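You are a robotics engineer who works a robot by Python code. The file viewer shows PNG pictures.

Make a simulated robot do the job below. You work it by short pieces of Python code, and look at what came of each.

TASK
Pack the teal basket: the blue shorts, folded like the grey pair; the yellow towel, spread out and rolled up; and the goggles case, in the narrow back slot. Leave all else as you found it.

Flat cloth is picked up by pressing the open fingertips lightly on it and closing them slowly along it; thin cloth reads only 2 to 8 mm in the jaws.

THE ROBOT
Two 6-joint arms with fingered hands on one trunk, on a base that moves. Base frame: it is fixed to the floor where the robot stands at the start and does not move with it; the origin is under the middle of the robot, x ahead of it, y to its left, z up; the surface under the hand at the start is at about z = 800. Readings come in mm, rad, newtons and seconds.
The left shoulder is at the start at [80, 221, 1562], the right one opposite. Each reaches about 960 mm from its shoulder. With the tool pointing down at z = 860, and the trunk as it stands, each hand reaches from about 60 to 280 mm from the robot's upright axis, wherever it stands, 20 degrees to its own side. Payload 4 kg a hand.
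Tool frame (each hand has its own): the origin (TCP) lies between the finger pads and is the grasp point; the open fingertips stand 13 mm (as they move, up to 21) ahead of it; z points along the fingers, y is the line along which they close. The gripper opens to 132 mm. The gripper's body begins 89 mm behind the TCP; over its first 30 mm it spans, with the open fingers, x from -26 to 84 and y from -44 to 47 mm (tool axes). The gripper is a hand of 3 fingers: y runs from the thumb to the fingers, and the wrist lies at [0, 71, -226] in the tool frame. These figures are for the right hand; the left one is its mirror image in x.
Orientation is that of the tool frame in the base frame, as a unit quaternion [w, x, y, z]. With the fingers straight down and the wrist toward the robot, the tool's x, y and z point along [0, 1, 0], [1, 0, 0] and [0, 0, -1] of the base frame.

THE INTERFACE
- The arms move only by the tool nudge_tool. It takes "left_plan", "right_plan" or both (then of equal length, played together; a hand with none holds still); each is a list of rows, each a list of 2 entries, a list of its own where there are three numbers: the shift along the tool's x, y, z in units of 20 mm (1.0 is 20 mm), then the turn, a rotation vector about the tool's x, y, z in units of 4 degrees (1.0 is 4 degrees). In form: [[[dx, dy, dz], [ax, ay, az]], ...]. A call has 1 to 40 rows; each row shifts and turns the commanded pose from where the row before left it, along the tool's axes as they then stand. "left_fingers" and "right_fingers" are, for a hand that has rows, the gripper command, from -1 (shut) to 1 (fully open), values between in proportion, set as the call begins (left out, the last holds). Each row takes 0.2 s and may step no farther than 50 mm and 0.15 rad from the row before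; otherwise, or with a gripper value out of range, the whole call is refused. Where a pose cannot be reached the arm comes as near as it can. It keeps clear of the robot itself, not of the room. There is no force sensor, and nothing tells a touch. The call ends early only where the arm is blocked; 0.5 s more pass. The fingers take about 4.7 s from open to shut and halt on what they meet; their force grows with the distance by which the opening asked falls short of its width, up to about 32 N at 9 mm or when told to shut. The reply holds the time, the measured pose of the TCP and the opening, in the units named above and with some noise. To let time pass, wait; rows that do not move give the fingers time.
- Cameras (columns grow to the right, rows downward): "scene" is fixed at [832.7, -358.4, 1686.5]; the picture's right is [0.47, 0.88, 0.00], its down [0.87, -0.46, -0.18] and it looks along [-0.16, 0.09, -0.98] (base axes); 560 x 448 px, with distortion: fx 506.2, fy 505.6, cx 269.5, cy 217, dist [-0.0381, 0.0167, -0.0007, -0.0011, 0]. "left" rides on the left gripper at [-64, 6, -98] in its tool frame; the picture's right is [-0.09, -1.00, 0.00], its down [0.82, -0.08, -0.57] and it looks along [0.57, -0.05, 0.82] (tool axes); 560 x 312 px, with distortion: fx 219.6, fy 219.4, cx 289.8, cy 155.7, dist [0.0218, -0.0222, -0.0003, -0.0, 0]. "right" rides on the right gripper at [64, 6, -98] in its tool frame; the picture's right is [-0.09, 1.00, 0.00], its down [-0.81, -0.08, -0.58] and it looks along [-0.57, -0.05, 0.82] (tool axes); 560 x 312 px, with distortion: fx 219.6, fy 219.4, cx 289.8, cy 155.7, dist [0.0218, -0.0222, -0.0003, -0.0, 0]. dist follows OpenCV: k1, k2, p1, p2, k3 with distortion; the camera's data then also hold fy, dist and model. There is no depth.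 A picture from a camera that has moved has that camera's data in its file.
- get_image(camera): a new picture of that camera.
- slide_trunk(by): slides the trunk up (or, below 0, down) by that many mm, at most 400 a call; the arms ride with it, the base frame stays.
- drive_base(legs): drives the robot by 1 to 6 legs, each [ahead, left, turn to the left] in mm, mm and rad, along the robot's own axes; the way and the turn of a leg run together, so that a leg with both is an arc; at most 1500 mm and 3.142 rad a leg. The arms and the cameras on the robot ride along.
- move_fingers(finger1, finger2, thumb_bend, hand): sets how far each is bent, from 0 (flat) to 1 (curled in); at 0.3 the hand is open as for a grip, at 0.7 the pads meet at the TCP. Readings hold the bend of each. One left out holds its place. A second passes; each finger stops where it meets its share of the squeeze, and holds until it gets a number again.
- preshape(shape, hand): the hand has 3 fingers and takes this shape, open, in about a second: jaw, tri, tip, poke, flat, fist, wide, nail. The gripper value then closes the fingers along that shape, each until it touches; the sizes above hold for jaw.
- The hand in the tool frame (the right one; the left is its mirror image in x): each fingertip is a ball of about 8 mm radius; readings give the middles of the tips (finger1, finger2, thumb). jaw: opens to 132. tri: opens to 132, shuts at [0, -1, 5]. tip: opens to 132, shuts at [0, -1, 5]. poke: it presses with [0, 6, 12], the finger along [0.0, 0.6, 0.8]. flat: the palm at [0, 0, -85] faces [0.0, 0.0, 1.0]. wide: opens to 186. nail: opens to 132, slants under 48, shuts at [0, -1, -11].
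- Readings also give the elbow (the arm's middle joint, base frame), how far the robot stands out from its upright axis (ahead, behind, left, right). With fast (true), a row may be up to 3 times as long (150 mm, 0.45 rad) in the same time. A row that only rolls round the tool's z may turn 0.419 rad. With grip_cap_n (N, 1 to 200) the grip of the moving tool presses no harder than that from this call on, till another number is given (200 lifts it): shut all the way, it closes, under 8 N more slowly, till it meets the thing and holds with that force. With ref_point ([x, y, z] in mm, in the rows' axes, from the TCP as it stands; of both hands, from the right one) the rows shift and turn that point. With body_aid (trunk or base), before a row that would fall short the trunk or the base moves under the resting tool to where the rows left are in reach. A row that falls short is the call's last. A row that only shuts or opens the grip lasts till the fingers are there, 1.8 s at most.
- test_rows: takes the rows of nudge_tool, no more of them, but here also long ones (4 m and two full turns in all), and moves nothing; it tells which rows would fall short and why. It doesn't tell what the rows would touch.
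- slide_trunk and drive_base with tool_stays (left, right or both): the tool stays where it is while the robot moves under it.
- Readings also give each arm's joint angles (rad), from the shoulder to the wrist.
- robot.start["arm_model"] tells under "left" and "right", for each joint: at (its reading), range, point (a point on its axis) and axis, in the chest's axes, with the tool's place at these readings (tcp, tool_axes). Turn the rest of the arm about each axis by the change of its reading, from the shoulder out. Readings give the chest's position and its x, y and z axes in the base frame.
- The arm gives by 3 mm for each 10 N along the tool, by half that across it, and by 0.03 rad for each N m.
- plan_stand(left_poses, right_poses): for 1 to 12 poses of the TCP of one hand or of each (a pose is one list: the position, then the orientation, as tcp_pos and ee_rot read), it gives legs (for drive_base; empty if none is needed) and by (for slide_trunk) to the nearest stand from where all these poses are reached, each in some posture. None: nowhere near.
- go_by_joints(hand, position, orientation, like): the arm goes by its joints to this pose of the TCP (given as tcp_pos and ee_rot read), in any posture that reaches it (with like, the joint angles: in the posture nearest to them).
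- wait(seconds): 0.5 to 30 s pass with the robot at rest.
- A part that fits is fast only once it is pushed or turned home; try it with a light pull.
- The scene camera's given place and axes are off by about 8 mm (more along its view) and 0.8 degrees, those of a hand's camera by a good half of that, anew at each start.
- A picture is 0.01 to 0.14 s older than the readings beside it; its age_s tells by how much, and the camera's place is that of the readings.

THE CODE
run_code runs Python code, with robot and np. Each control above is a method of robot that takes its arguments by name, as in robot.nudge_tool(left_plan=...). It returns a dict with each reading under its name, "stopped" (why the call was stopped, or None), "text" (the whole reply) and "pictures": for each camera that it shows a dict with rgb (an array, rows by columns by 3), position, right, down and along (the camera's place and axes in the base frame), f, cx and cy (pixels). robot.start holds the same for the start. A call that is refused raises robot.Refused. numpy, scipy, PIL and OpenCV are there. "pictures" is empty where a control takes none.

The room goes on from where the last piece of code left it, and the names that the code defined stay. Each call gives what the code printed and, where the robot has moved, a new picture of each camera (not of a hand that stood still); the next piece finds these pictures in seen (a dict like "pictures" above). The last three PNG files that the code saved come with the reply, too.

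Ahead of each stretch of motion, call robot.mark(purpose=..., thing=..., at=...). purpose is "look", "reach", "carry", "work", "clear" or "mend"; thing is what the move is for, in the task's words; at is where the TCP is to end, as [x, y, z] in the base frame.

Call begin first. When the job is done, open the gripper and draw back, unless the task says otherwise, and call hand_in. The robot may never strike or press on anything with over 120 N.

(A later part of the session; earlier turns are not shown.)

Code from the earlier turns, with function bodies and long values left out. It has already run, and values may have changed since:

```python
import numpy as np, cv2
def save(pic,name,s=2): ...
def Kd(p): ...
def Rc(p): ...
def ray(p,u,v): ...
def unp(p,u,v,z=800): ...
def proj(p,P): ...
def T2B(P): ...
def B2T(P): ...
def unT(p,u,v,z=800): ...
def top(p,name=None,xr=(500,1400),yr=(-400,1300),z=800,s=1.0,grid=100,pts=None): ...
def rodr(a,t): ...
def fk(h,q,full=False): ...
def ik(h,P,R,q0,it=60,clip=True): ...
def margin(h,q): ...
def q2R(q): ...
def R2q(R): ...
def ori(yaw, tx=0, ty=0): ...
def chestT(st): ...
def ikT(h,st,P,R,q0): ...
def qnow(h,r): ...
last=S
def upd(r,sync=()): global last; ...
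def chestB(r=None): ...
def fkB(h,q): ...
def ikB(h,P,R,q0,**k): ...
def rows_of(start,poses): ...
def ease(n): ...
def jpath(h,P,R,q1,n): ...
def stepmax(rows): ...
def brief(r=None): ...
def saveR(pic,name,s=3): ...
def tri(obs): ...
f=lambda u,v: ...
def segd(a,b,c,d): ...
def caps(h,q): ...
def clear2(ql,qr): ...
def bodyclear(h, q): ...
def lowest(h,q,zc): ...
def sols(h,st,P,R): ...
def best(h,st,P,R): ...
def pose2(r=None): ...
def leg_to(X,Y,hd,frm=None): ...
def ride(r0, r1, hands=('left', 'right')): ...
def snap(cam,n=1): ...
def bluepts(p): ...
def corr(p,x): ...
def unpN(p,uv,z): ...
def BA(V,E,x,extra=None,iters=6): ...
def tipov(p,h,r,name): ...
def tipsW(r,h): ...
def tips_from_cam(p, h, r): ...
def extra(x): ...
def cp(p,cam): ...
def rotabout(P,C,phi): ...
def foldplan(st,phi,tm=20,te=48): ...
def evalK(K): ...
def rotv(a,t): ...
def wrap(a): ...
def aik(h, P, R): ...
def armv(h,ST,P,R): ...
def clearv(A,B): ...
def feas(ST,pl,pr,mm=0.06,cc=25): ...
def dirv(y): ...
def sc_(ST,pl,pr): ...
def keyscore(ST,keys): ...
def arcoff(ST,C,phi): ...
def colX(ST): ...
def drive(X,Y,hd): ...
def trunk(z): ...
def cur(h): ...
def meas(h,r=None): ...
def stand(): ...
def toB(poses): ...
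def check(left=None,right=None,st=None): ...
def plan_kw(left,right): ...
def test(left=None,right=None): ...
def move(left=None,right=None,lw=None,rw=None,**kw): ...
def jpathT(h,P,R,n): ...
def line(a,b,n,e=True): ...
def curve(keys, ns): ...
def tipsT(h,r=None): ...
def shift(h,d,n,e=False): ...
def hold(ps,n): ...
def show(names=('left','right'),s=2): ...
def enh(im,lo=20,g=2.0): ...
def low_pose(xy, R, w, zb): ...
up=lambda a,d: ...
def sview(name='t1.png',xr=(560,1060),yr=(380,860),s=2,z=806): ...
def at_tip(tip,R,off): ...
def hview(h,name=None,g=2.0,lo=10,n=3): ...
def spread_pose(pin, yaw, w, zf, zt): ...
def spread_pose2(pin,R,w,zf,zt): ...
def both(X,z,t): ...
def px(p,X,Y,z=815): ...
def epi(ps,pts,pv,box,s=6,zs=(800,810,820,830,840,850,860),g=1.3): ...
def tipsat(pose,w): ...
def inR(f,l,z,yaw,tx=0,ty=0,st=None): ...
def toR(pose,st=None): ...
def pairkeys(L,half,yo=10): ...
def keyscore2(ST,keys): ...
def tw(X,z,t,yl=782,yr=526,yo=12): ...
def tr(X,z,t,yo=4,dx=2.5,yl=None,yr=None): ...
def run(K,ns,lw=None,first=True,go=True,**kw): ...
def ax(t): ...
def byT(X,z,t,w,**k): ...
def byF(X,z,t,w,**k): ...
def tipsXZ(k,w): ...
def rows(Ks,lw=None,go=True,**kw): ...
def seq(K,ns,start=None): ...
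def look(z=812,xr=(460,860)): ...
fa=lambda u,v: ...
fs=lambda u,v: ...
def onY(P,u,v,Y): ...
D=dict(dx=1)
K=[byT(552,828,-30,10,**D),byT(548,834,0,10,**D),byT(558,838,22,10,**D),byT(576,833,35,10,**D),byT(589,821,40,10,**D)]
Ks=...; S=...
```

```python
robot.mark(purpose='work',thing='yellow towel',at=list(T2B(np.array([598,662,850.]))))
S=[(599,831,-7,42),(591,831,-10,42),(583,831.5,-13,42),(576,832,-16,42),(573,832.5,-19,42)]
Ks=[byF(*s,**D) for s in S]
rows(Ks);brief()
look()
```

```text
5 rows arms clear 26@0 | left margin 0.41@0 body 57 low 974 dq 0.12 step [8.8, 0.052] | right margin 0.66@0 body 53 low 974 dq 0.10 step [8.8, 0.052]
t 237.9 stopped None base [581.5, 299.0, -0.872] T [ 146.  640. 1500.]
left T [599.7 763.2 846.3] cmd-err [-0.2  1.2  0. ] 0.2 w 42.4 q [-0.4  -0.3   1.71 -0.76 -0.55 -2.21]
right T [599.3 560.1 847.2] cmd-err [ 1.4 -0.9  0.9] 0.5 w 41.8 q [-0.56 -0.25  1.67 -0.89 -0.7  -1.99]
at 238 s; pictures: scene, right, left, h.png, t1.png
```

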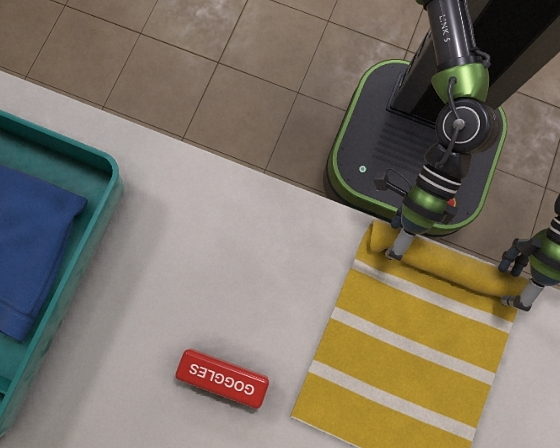

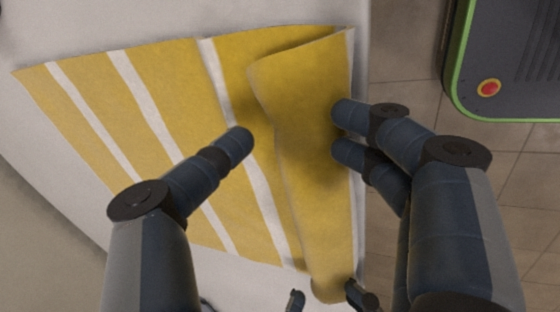

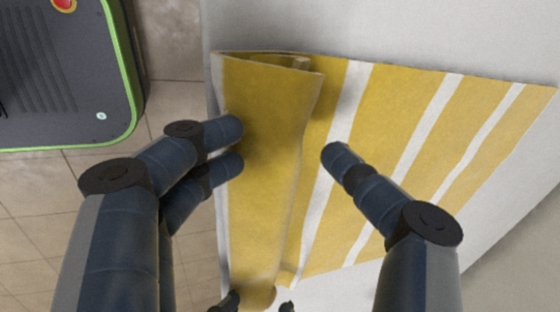

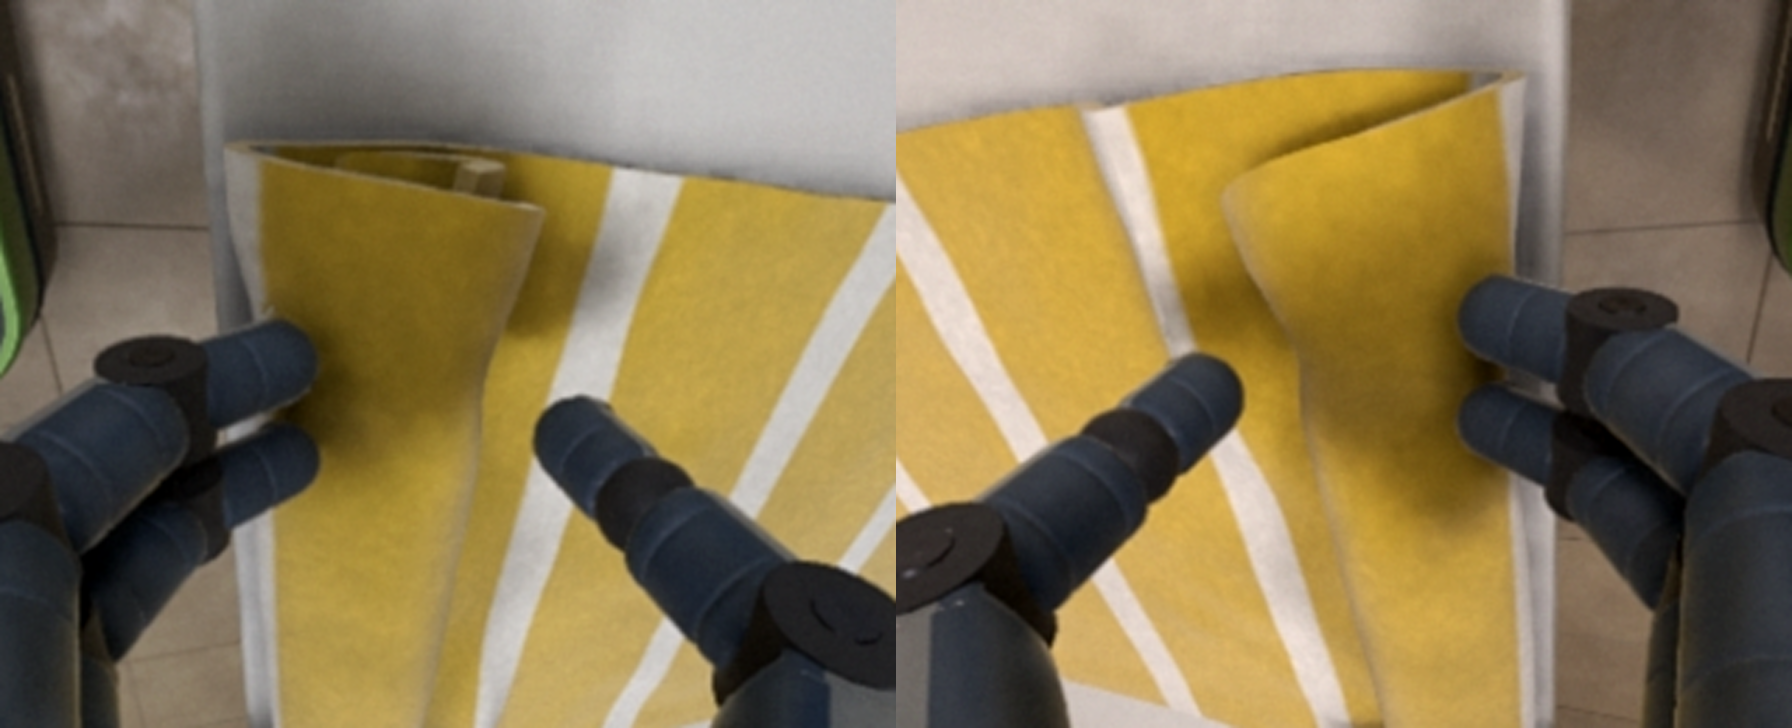

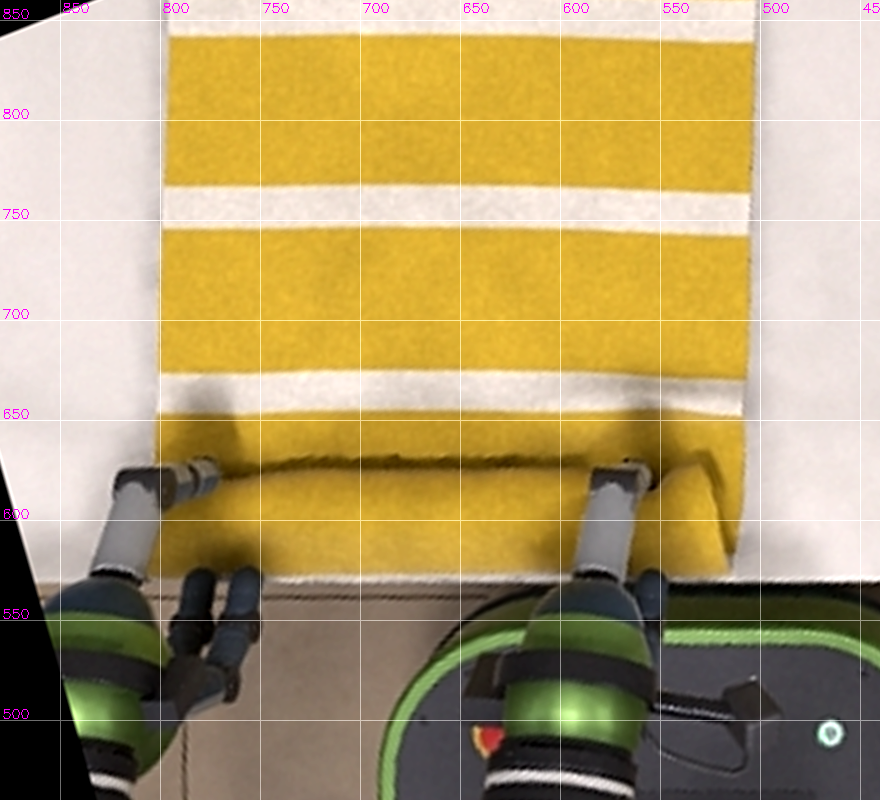

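```python
robot.mark(purpose='reach',thing='yellow towel',at=list(T2B(np.array([556,662,812.]))))
D=dict(dx=0)
K=[byF(560,836,-24,42,**D),byF(549,826,-30,42,**D),byF(547,803,-36,42,**D),byT(595,827,-40,42,**D),byT(595,821,-40,42,**D)]
for k in K: print(tipsXZ(k,42))
r=run(K,[1,1,2,1,1])
brief();look()
```

```text
([560.0, 836.0], [613.0, 861.0])
([549.0, 826.0], [600.0, 856.0])
([547.0, 803.0], [594.0, 838.0])
([550.0, 789.0], [595.0, 827.0])
([550.0, 783.0], [595.0, 821.0])
6 rows arms clear 43@5 | left margin 0.74@2 body 57 low 870 dq 0.40 step [16.3, 0.105] | right margin 0.81@1 body 47 low 870 dq 0.29 step [14.8, 0.105]
t 239.7 stopped None base [581.5, 299.0, -0.872] T [ 145.  640. 1500.]
left T [569.1 762.5 806.1] cmd-err [-0.5  0.5  1.5] 0.6 w 43.1 q [-0.61 -0.37  1.42 -1.98 -0.7  -0.9 ]
right T [570.  560.4 806.9] cmd-err [ 0.4 -0.6  2.3] 0.6 w 42.9 q [-0.79 -0.3   1.37 -1.79 -0.86 -0.98]
at 240 s; pictures: scene, right, left, h.png, t1.png
```

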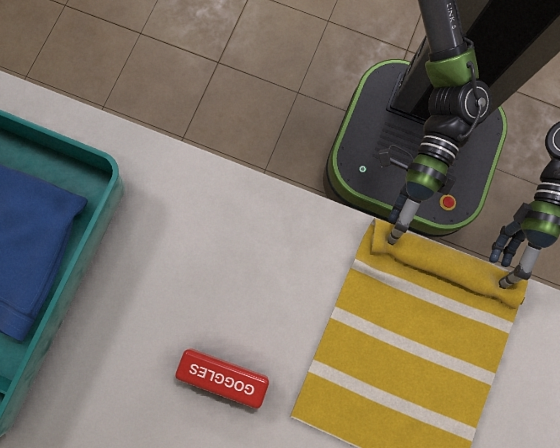

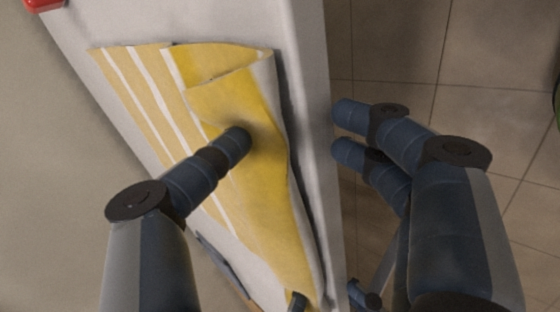

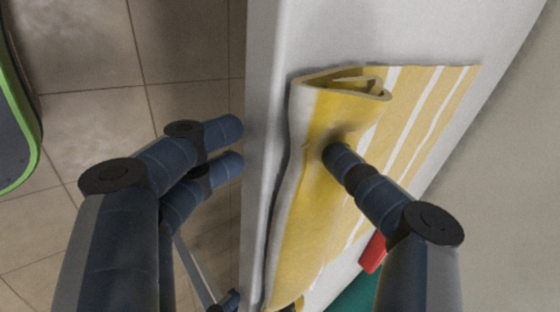

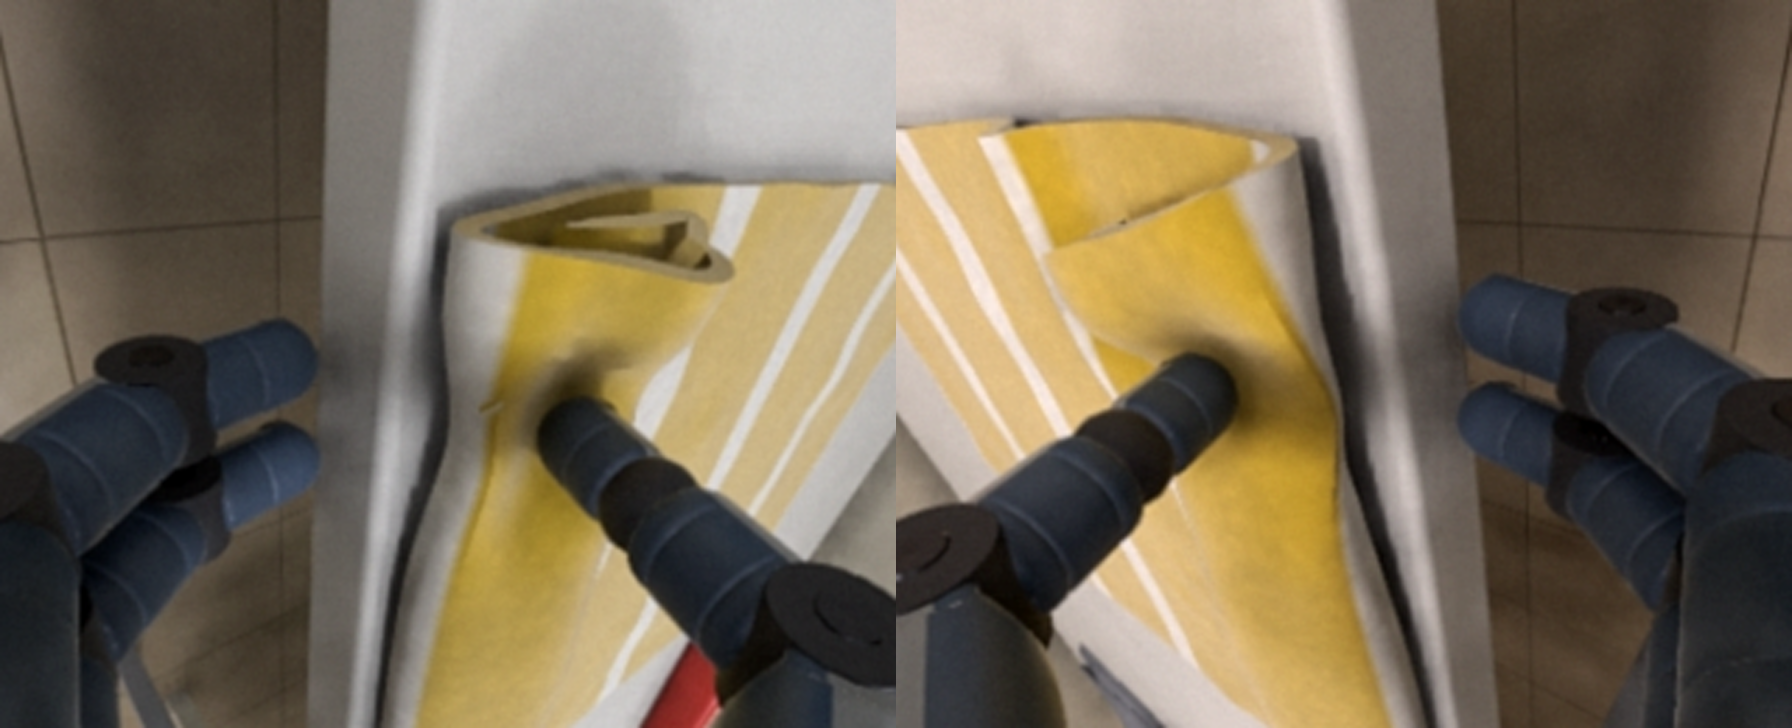

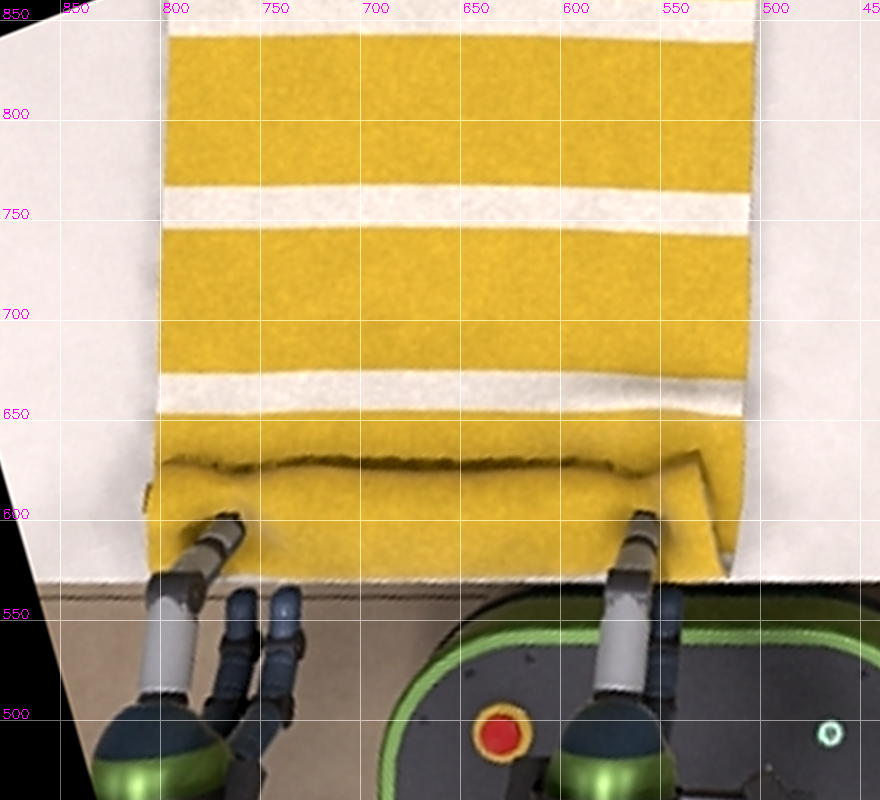

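```python
S=[(590,-44,36.4),(583,-48,30.8),(576,-52,25.2),(570,-56,19.6),(567,-58,14),(566,-58,10),(566,-58,10)]
Ks=[byT(X,821.5,t,w,**D) for X,t,w in S]
for k,s in zip(Ks,S): print(tipsXZ(k,s[2]))
rows(Ks,lw=0,grip_cap_n=12)
brief();look();print(last['left_fingertips'],last['right_fingertips'])
```

```text
([552.0, 784.0], [590.0, 821.0])
([552.0, 785.0], [583.0, 821.0])
([551.0, 788.0], [576.0, 821.0])
([550.0, 791.0], [570.0, 821.0])
([551.0, 795.0], [567.0, 821.0])
([552.0, 798.0], [566.0, 821.0])
([552.0, 798.0], [566.0, 821.0])
7 rows arms clear 28@4 | left margin 0.62@4 body 54 low 807 dq 0.11 step [4.2, 0.07] | right margin 0.56@4 body 42 low 807 dq 0.10 step [4.2, 0.07]
t 242.5 stopped None base [581.6, 298.9, -0.872] T [ 145.  640. 1500.]
left T [555.5 763.  812. ] cmd-err [0.1 1.  0.4] 0.4 w 16.3 q [-0.79 -0.32  1.14 -2.24 -1.17 -0.58]
right T [557.8 560.9 813.2] cmd-err [ 2.4 -0.1  1.6] 0.4 w 8.9 q [-0.96 -0.24  1.09 -2.06 -1.26 -0.65]
[[-11.7, 2.4, 2.2], [12.2, 1.2, 2.2], [0.0, -21.7, 1.8]] [[12.2, 0.0, 3.7], [-11.3, -0.1, 3.0], [0.4, -19.3, 3.2]]
at 243 s; pictures: scene, right, left, h.png, t1.png
```

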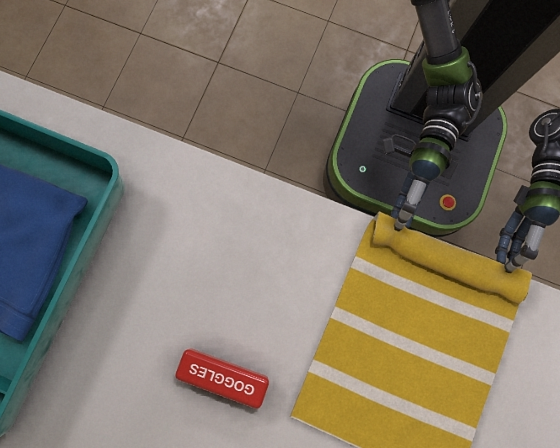

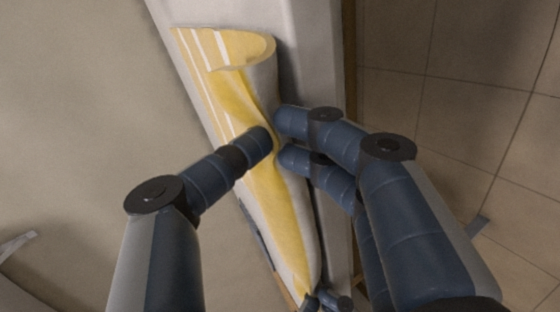

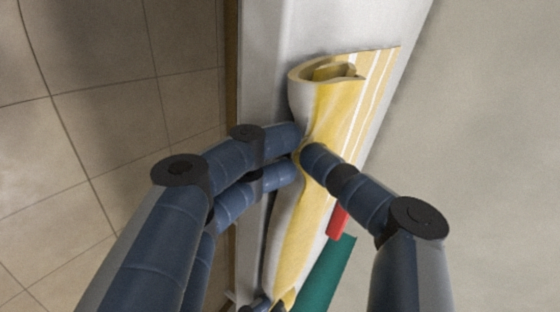

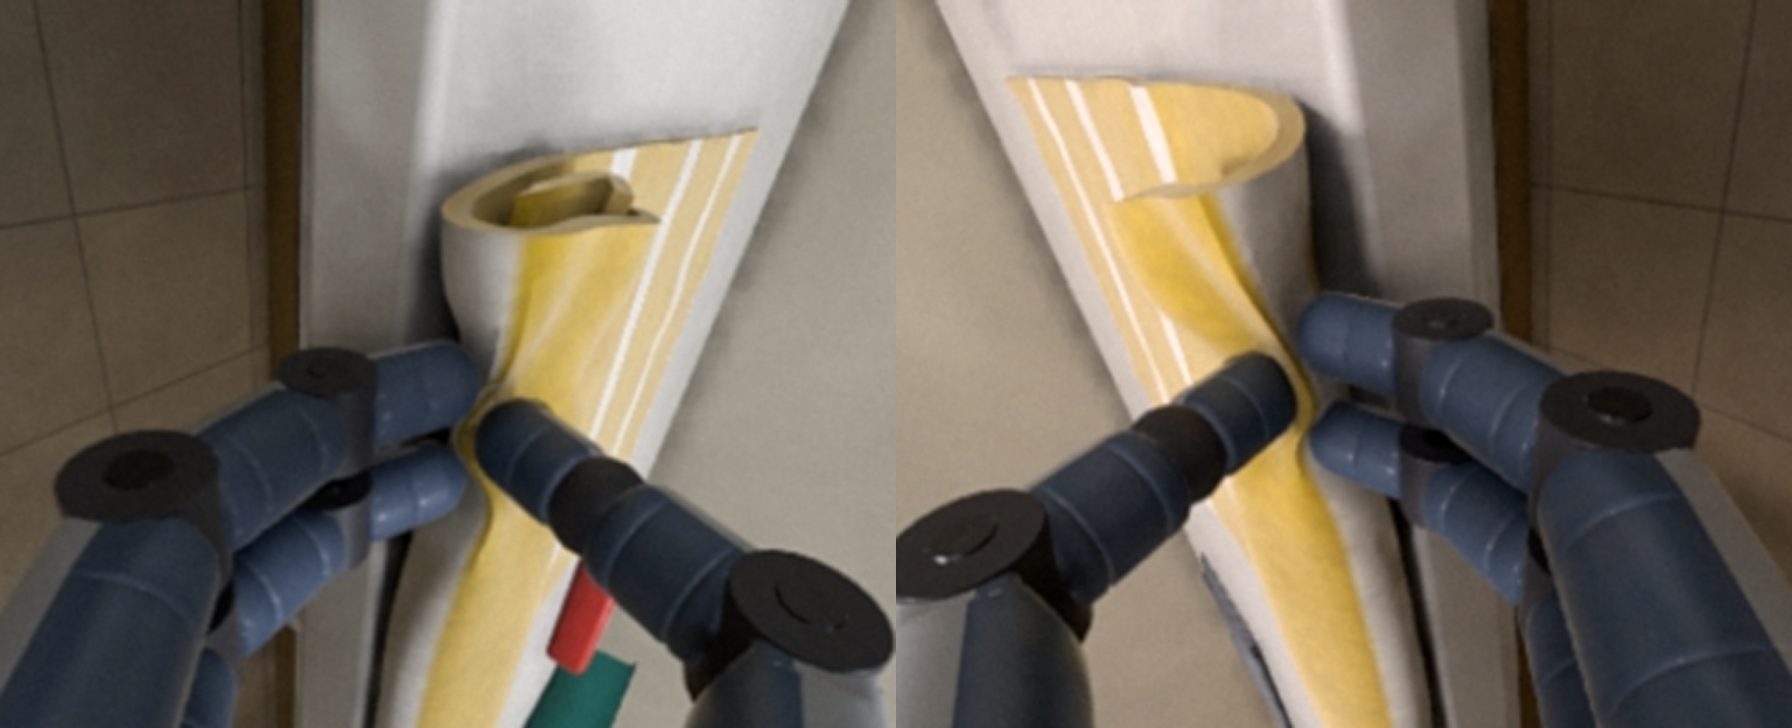

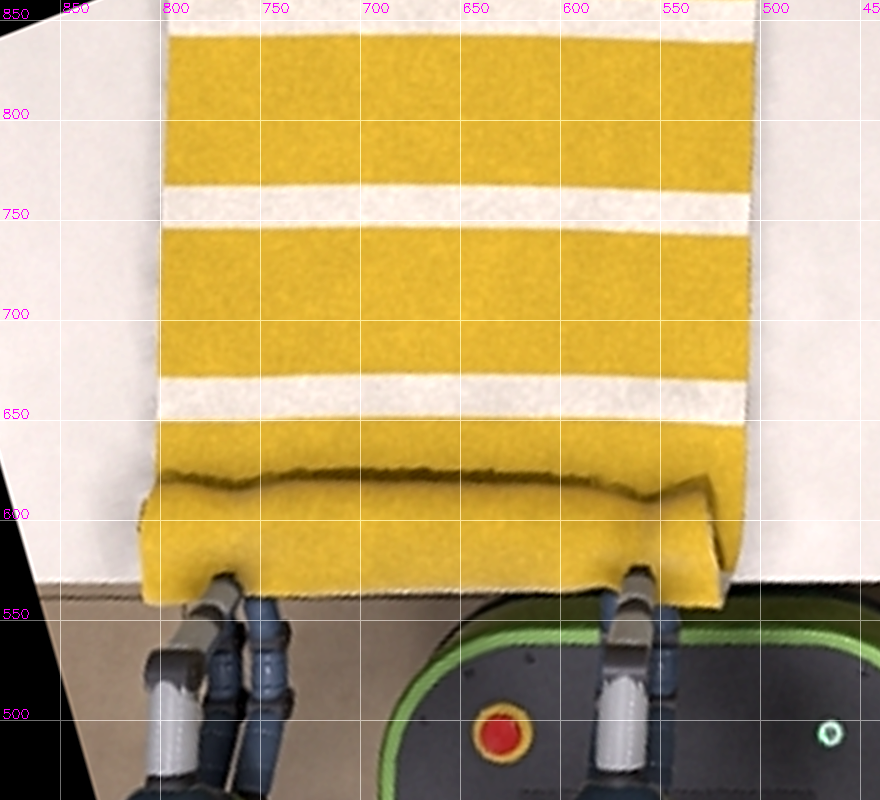

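```python
def byQ(X,z,t,yq=0,zq=3,**k):
    y,zz=ax(t); p=np.array([X,z])-y*yq-zz*zq; return tr(p[0],p[1],t,**k)
robot.mark(purpose='work',thing='yellow towel',at=list(T2B(np.array([605,662,833.]))))
Q=dict(yq=-10,dx=0)
print(byQ(563,819,-58,**Q)[0][0])
K=[byQ(537,835,-42,**Q),byQ(521,850,-24,**Q),byQ(535,861,-8,**Q),byQ(565,861,8,**Q),byQ(594,848,21,**Q),byQ(610,828,30,**Q)]
run(K,[3,3,2,2,2,3])
brief();look();print(last['left_fingertips'],last['right_fingertips'])
```

```text
[555.15666307 762.         812.10927683]
15 rows arms clear 18@14 | left margin 0.14@14 body 49 low 836 dq 0.39 step [17.3, 0.14] | right margin 0.30@14 body 41 low 836 dq 0.30 step [17.3, 0.14]
t 247.2 stopped None base [581.5, 299.0, -0.872] T [ 148.  640. 1500.]
left T [603.  763.  836.2] cmd-err [0.2 1.  0.6] 0.3 w 4.4 q [-0.23  0.17  1.31 -0.07 -1.31 -2.86]
right T [604.6 560.6 836.7] cmd-err [ 1.7 -0.4  1.1] 0.4 w 5.1 q [-0.33  0.22  1.25 -0.12 -1.32 -2.71]
[[-12.4, -2.2, 4.1], [11.7, -2.1, 3.6], [-0.3, -15.4, 1.8]] [[11.6, -0.7, 3.8], [-12.1, -0.8, 3.9], [0.4, -17.4, 2.2]]
at 247 s; pictures: scene, right, left, h.png, t1.png
```

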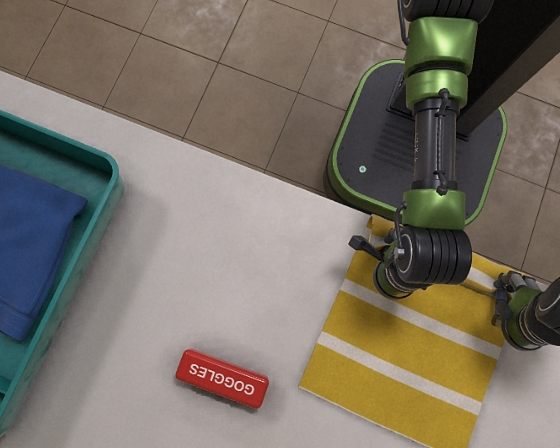

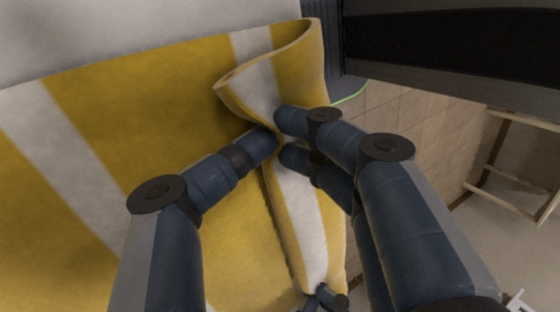

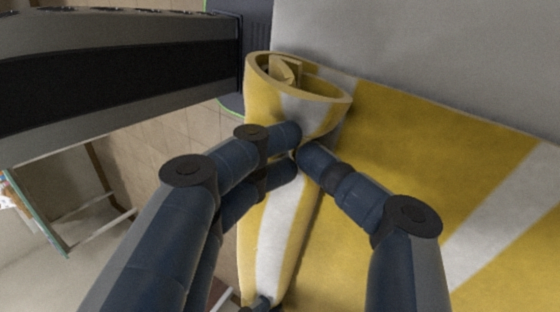

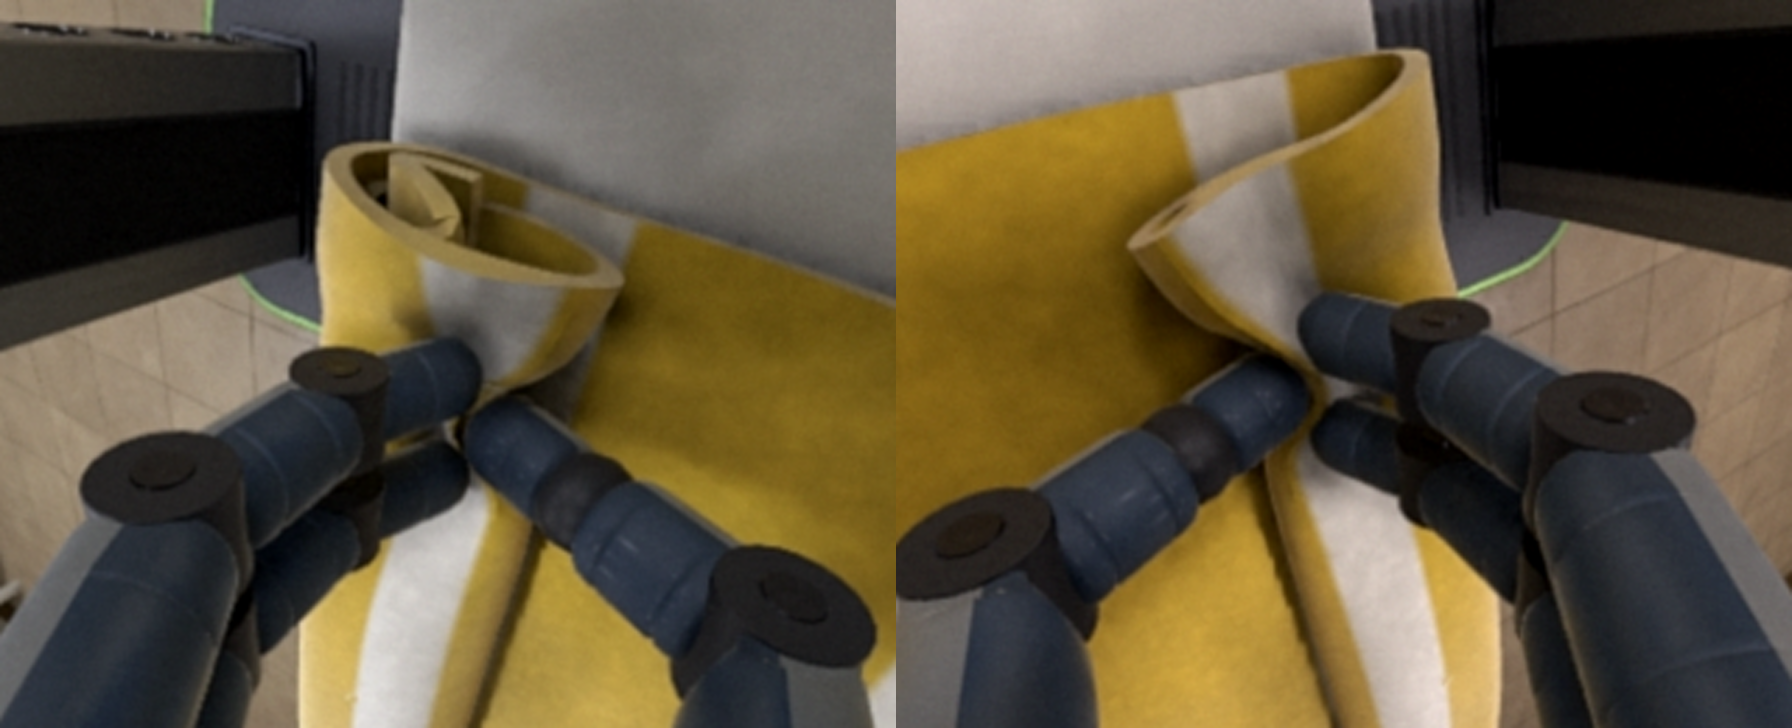

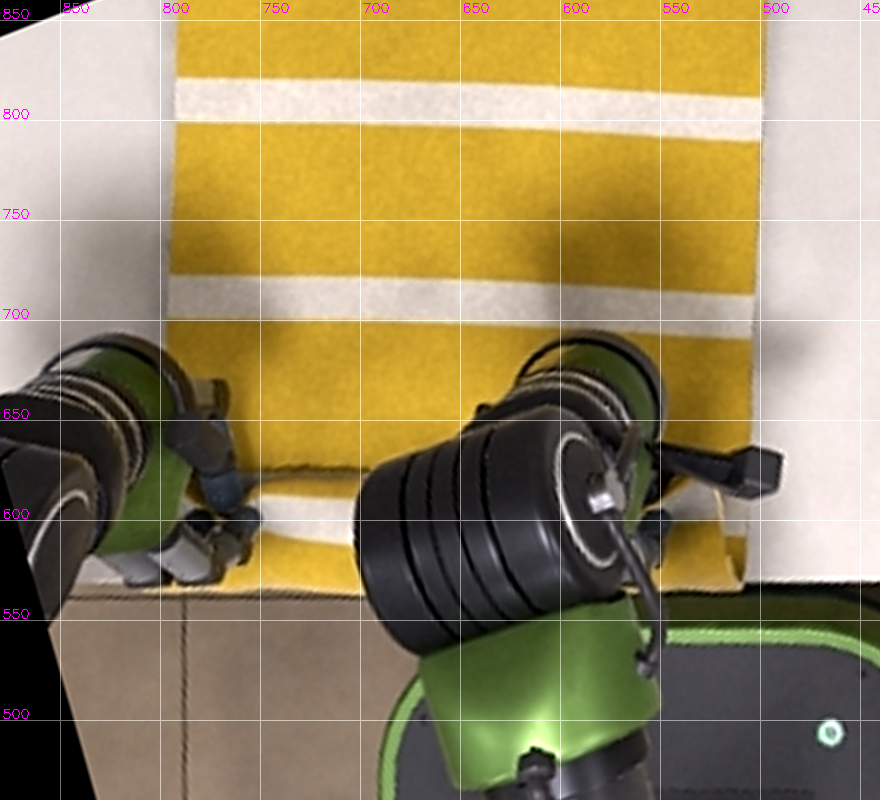

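```python
robot.mark(purpose='reach',thing='yellow towel',at=list(T2B(np.array([562,662,806.]))))
D=dict(dx=0)
Ks=[tr(*s,**D) for s in [(605,837.5,25),(608,839,19),(611,841,14)]]
for k,w in zip(Ks,(12,20,26)): print(tipsXZ(k,w))
rows(Ks,lw=26)
brief()
if min(last['left_gripper_width'],last['right_gripper_width'])>18:
    S=[(582,852,5,32),(566,851,-6,38),(552,843,-16,44),(545,825,-27,46),(542,802,-38,46)]
    K=[byF(*s,**D) for s in S]+[byT(587,826.5,-45,46,**D)]
    for k,w in zip(K,(32,38,44,46,46,46)): print(tipsXZ(k,w))
    run(K,[2,2,1,2,2,2] if False else [1,2,2,2,2,2],lw=46);brief()
look();print(last['left_fingertips'],last['right_fingertips'])
```

```text
([590.0, 839.0], [617.0, 828.0])
([590.0, 840.0], [625.0, 829.0])
([590.0, 842.0], [631.0, 832.0])
3 rows arms clear 18@0 | left margin 0.16@0 body 72 low 1009 dq 0.08 step [3.6, 0.105] | right margin 0.32@0 body 72 low 1009 dq 0.09 step [3.6, 0.105]
t 248.5 stopped None base [581.5, 299.0, -0.872] T [ 148.  641. 1500.]
left T [611.3 763.1 841.4] cmd-err [0.3 1.1 0.4] 0.6 w 27.2 q [-0.26  0.01  1.54 -0.16 -1.11 -2.79]
right T [613.  561.  841.8] cmd-err [2.  0.  0.8] 0.4 w 25.3 q [-0.38  0.06  1.48 -0.23 -1.14 -2.62]
([582.0, 852.0], [631.0, 849.0])
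([566.0, 851.0], [621.0, 858.0])
([552.0, 843.0], [610.0, 861.0])
([545.0, 825.0], [601.0, 854.0])
([542.0, 802.0], [591.0, 841.0])
([543.0, 781.0], [587.0, 826.0])
11 rows arms clear 21@0 | left margin 0.27@0 body 57 low 854 dq 0.34 step [14.3, 0.157] | right margin 0.47@0 body 47 low 854 dq 0.25 step [14.3, 0.157]
Traceback (most recent call last):
  File "code102", line 12, in <module>
    run(K,[2,2,1,2,2,2] if False else [1,2,2,2,2,2],lw=46);brief()
    ~~~^^^^^^^^^^^^^^^^^^^^^^^^^^^^^^^^^^^^^^^^^^^^^^^^^^^
  File "code79", line 9, in run
    if go: return move(pl,pr,lw=lw,rw=lw,**kw)
                  ~~~~^^^^^^^^^^^^^^^^^^^^^^^^
  File "code23", line 31, in move
    r0=last; r=upd(robot.nudge_tool(**k,**kw))
                   ~~~~~~~~~~~~~~~~^^^^^^^^^^
Refused: row 1 steps farther than a row can; nothing moved
at 249 s; pictures: scene, right, left
```

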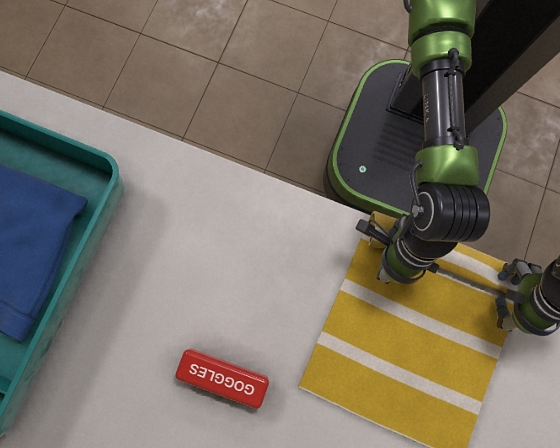

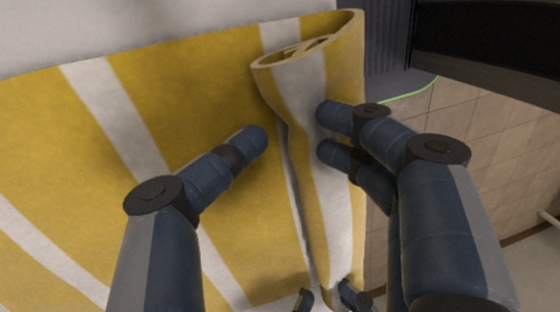

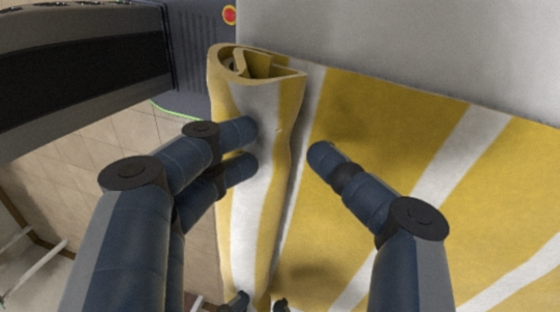

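```python
a,b=look();brief()
A=cp(a,'left');B=cp(b,'right')
```

```text
t 248.5 stopped None base [581.5, 299.0, -0.872] T [ 148.  641. 1500.]
left T [611.3 763.1 841.4] cmd-err [0.3 1.1 0.4] 0.6 w 27.2 q [-0.26  0.01  1.54 -0.16 -1.11 -2.79]
right T [613.  561.  841.8] cmd-err [2.  0.  0.8] 0.4 w 25.3 q [-0.38  0.06  1.48 -0.23 -1.14 -2.62]
at 249 s; pictures: h.png, t1.png
```

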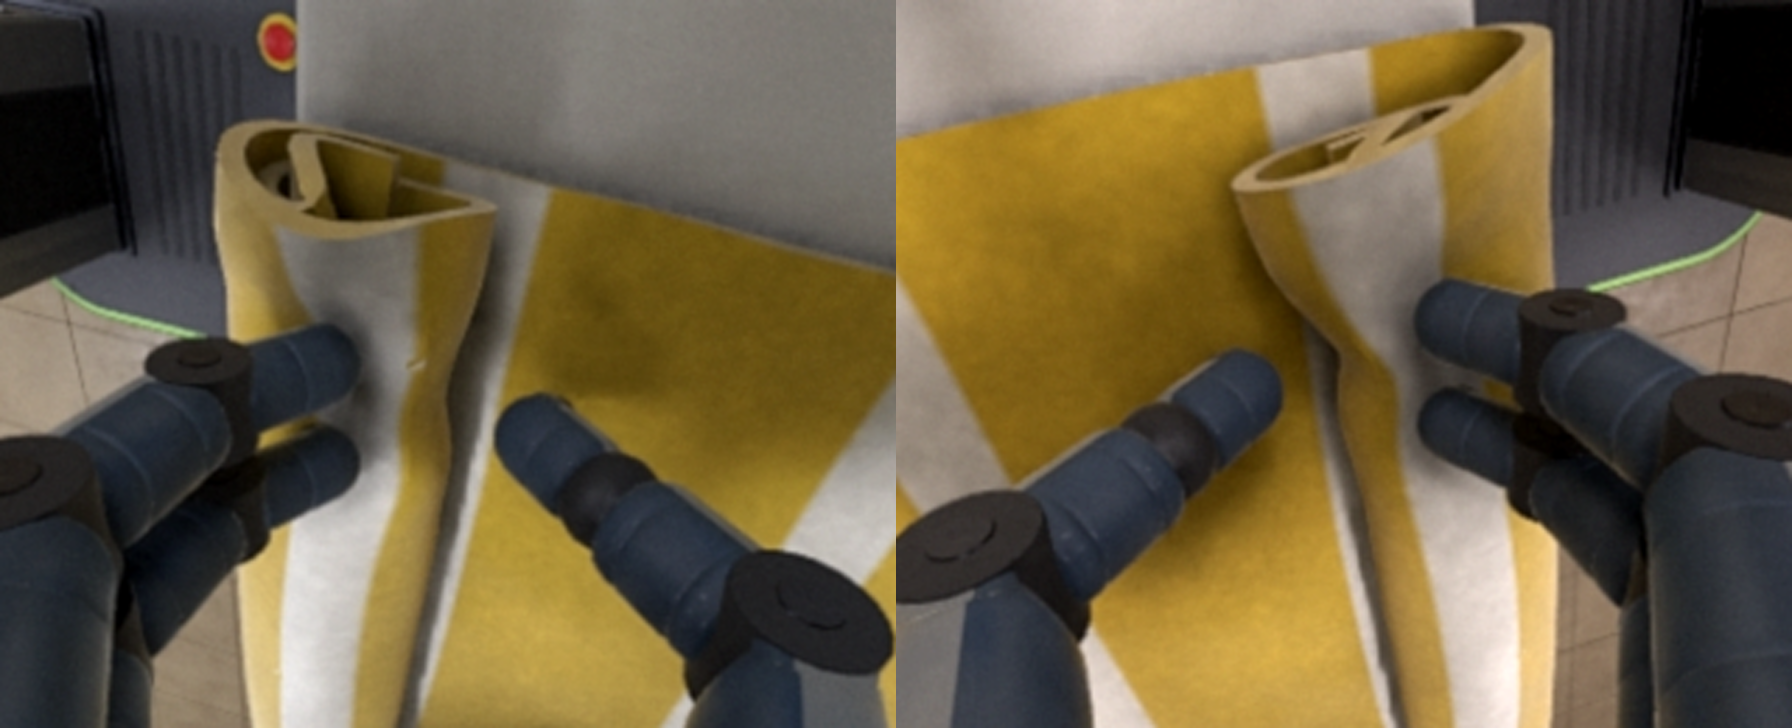

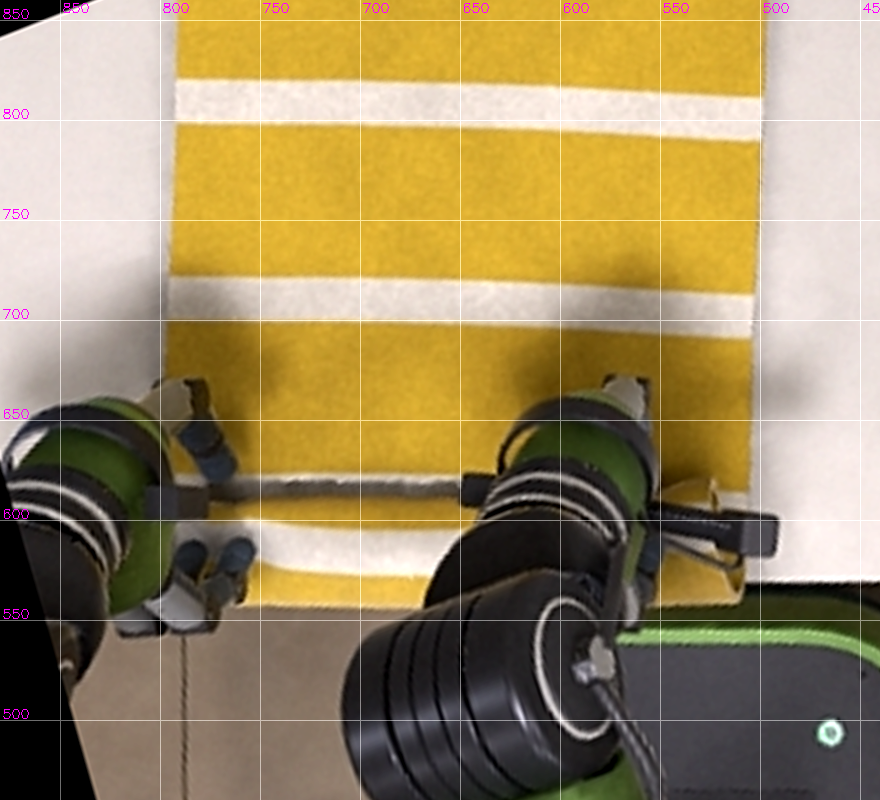

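```python
robot.mark(purpose='reach',thing='yellow towel',at=list(T2B(np.array([562,762,806.]))))
S=[(595,841,10,32),(596,850,3,38),(581,854,-4,44),(564,851,-12,46),(550,841,-20,46),(544,824,-28,46),(542,803,-36,46),(542,790,-42,46)]
pl=[byF(*s,**D)[0] for s in S]+[byT(586,827,-45,46,**D)[0]]*1
pr=[byF(594,840,12,26,**D)[1],byF(596,838,10,26,**D)[1]];pr+=[pr[-1]]*(len(pl)-2)
o=check(pl,pr);print(clearv(o['left'],o['right']).round()); print(robot.test_rows(**plan_kw(pl,pr))['text'][:30])
```

```text
9 rows arms clear 20@0 | left margin 0.22@0 body 57 low 854 dq 0.49 step [18.3, 0.14] | right margin 0.40@0 body 67 low 1011 dq 0.04 step [4.6, 0.035]
[ 20.  23.  35.  63.  88. 106. 128. 134. 135.]
every row is in reach
left fin
at 249 s; pictures: scene
```

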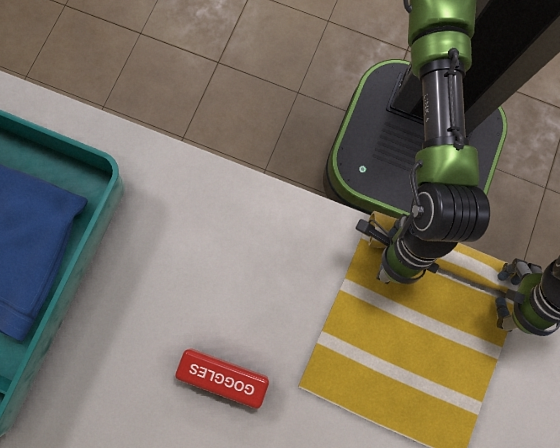

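```python
move(pl,pr,lw=46);brief();look()
```

```text
t 250.9 stopped None base [581.6, 299.0, -0.872] T [ 146.  641. 1500.]
left T [560.9 763.3 807.6] cmd-err [0.2 1.3 0.5] 0.5 w 47.9 q [-0.68 -0.38  1.36 -2.06 -0.83 -0.8 ]
right T [618.9 560.9 839.9] cmd-err [ 1.4 -0.1  1. ] 0.3 w 25.3 q [-0.39  0.04  1.49 -0.27 -1.08 -2.6 ]
at 251 s; pictures: scene, right, left, h.png, t1.png
```

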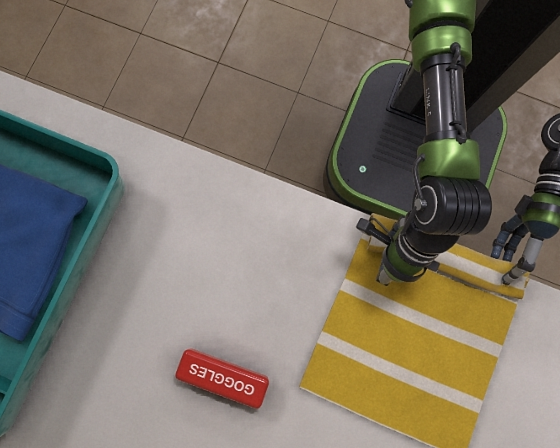

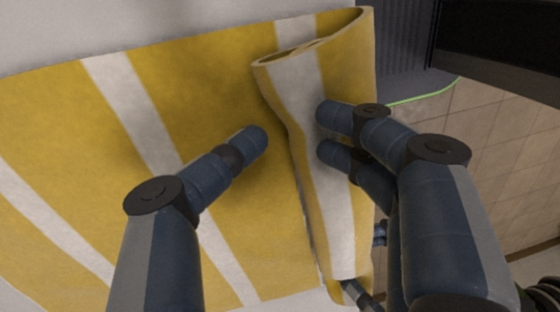

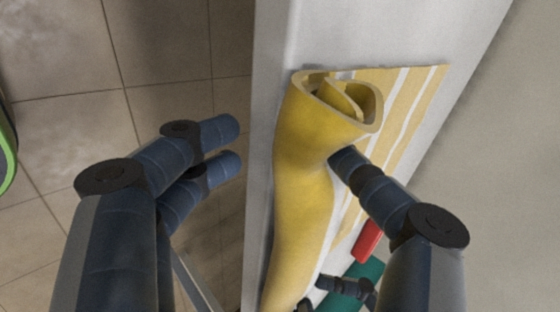

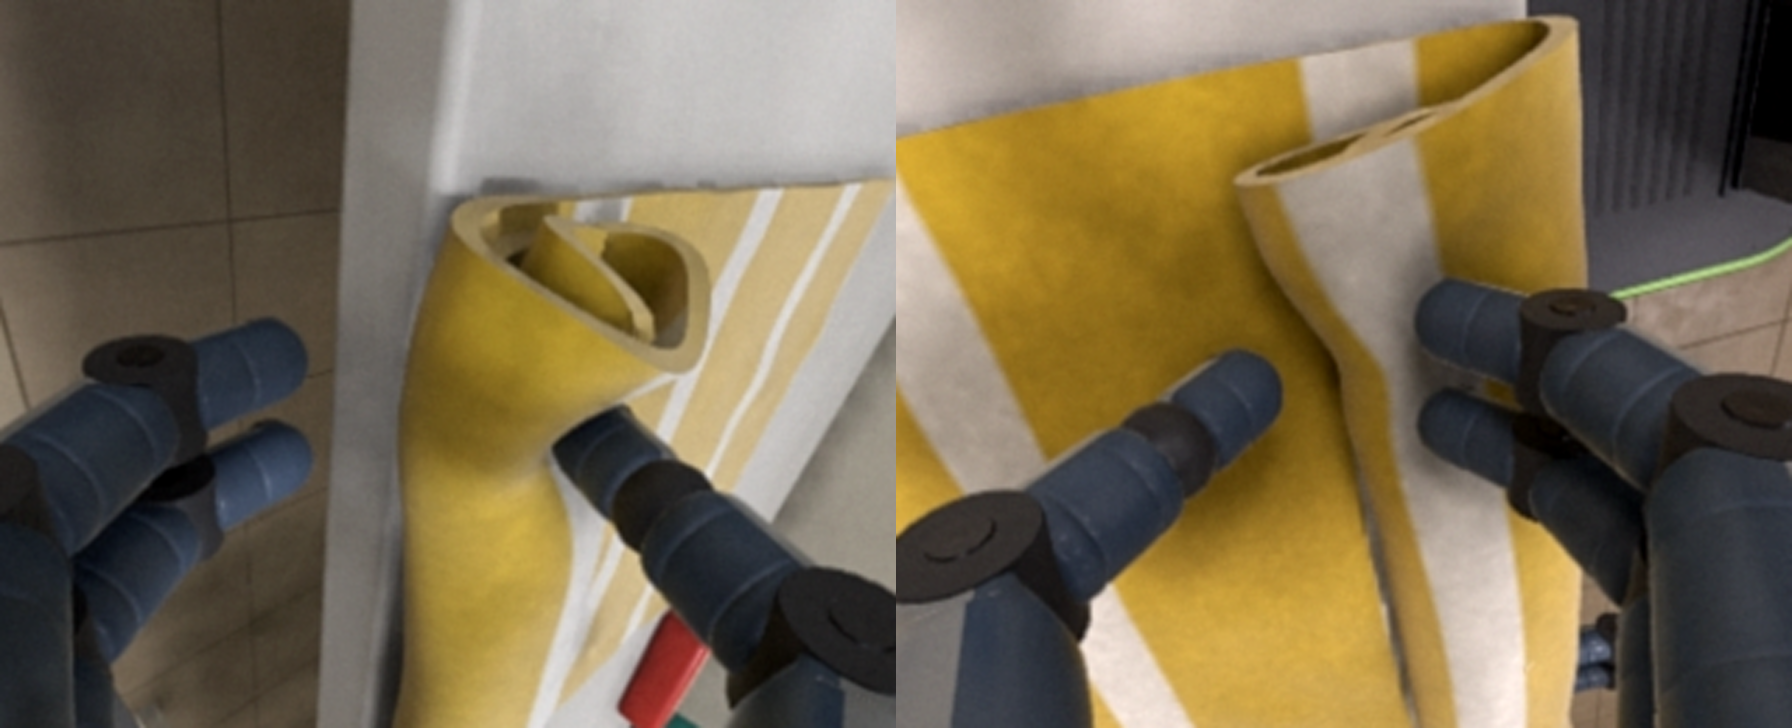

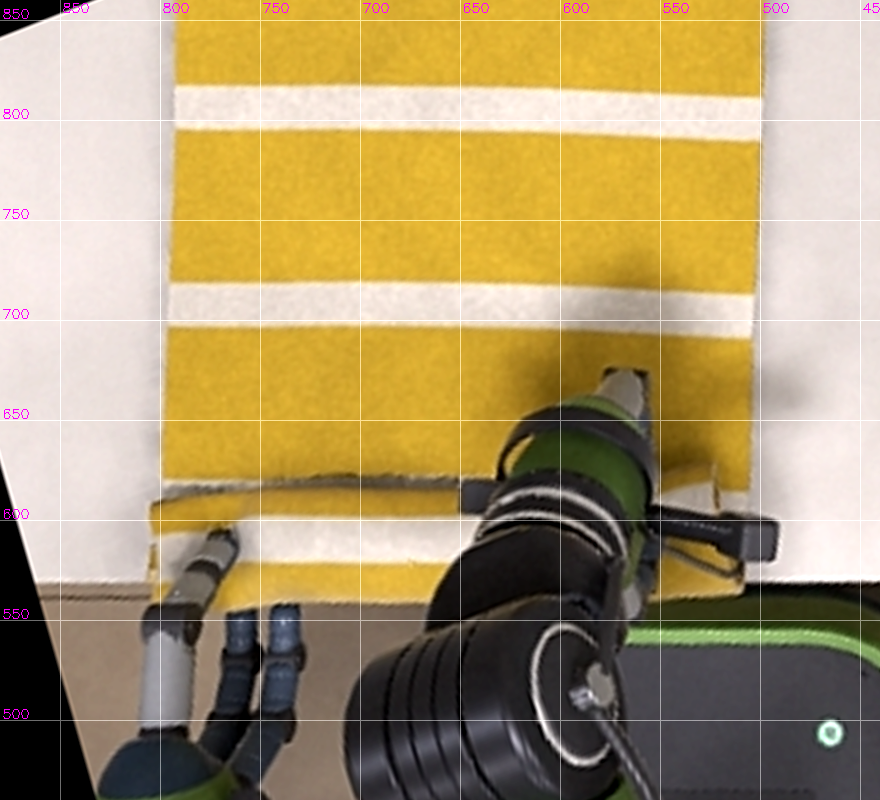

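```python
robot.mark(purpose='reach',thing='yellow towel',at=list(T2B(np.array([546,662,804.]))))
S=[(596,849,3,33),(582,854,-4,39),(565,851,-12,44),(551,841,-20,46),(545,824,-28,46),(543,803,-36,46),(543,790,-42,46)]
pr=[byF(*s,**D)[1] for s in S]+[byT(587,826,-45,46,**D)[1]]
pl=[cur('left')]*len(pr)
for X,t in ((583,-47),(576,-50),(570,-53),(566,-55)):
    k=byT(X,826.5,t,46,**D);pl.append(k[0]);pr.append(byT(X,826,t,46,**D)[1])
o=check(pl,pr);print(clearv(o['left'],o['right']).round()); t=robot.test_rows(**plan_kw(pl,pr))['text'];print(t[:30])
if t.startswith('every'): move(pl,pr,rw=46)
brief();look();print(last['left_fingertips'],last['right_fingertips'])
```

```text
12 rows arms clear 29@11 | left margin 0.65@11 body 50 low 811 dq 0.09 step [6.0, 0.052] | right margin 0.48@0 body 43 low 811 dq 0.37 step [18.3, 0.14]
[139. 135. 102.  75.  62.  57.  42.  38.  36.  33.  31.  30.]
every row is in reach
left fin
t 253.8 stopped None base [581.5, 299.0, -0.872] T [ 145.  640. 1500.]
left T [543.6 762.3 803.3] cmd-err [-1.   0.3  0.8] 0.6 w 45.8 q [-0.83 -0.34  1.16 -2.16 -1.15 -0.62]
right T [545.5 560.3 803.6] cmd-err [ 1.  -0.7  1.6] 0.5 w 45.8 q [-0.99 -0.26  1.12 -2.   -1.25 -0.68]
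[[-11.9, 30.0, 5.2], [11.6, 31.7, 4.9], [-0.4, -31.7, 3.6]] [[11.8, 31.3, 5.4], [-12.2, 31.2, 4.9], [0.0, -32.1, 3.9]]
at 254 s; pictures: scene, right, left, h.png, t1.png
```

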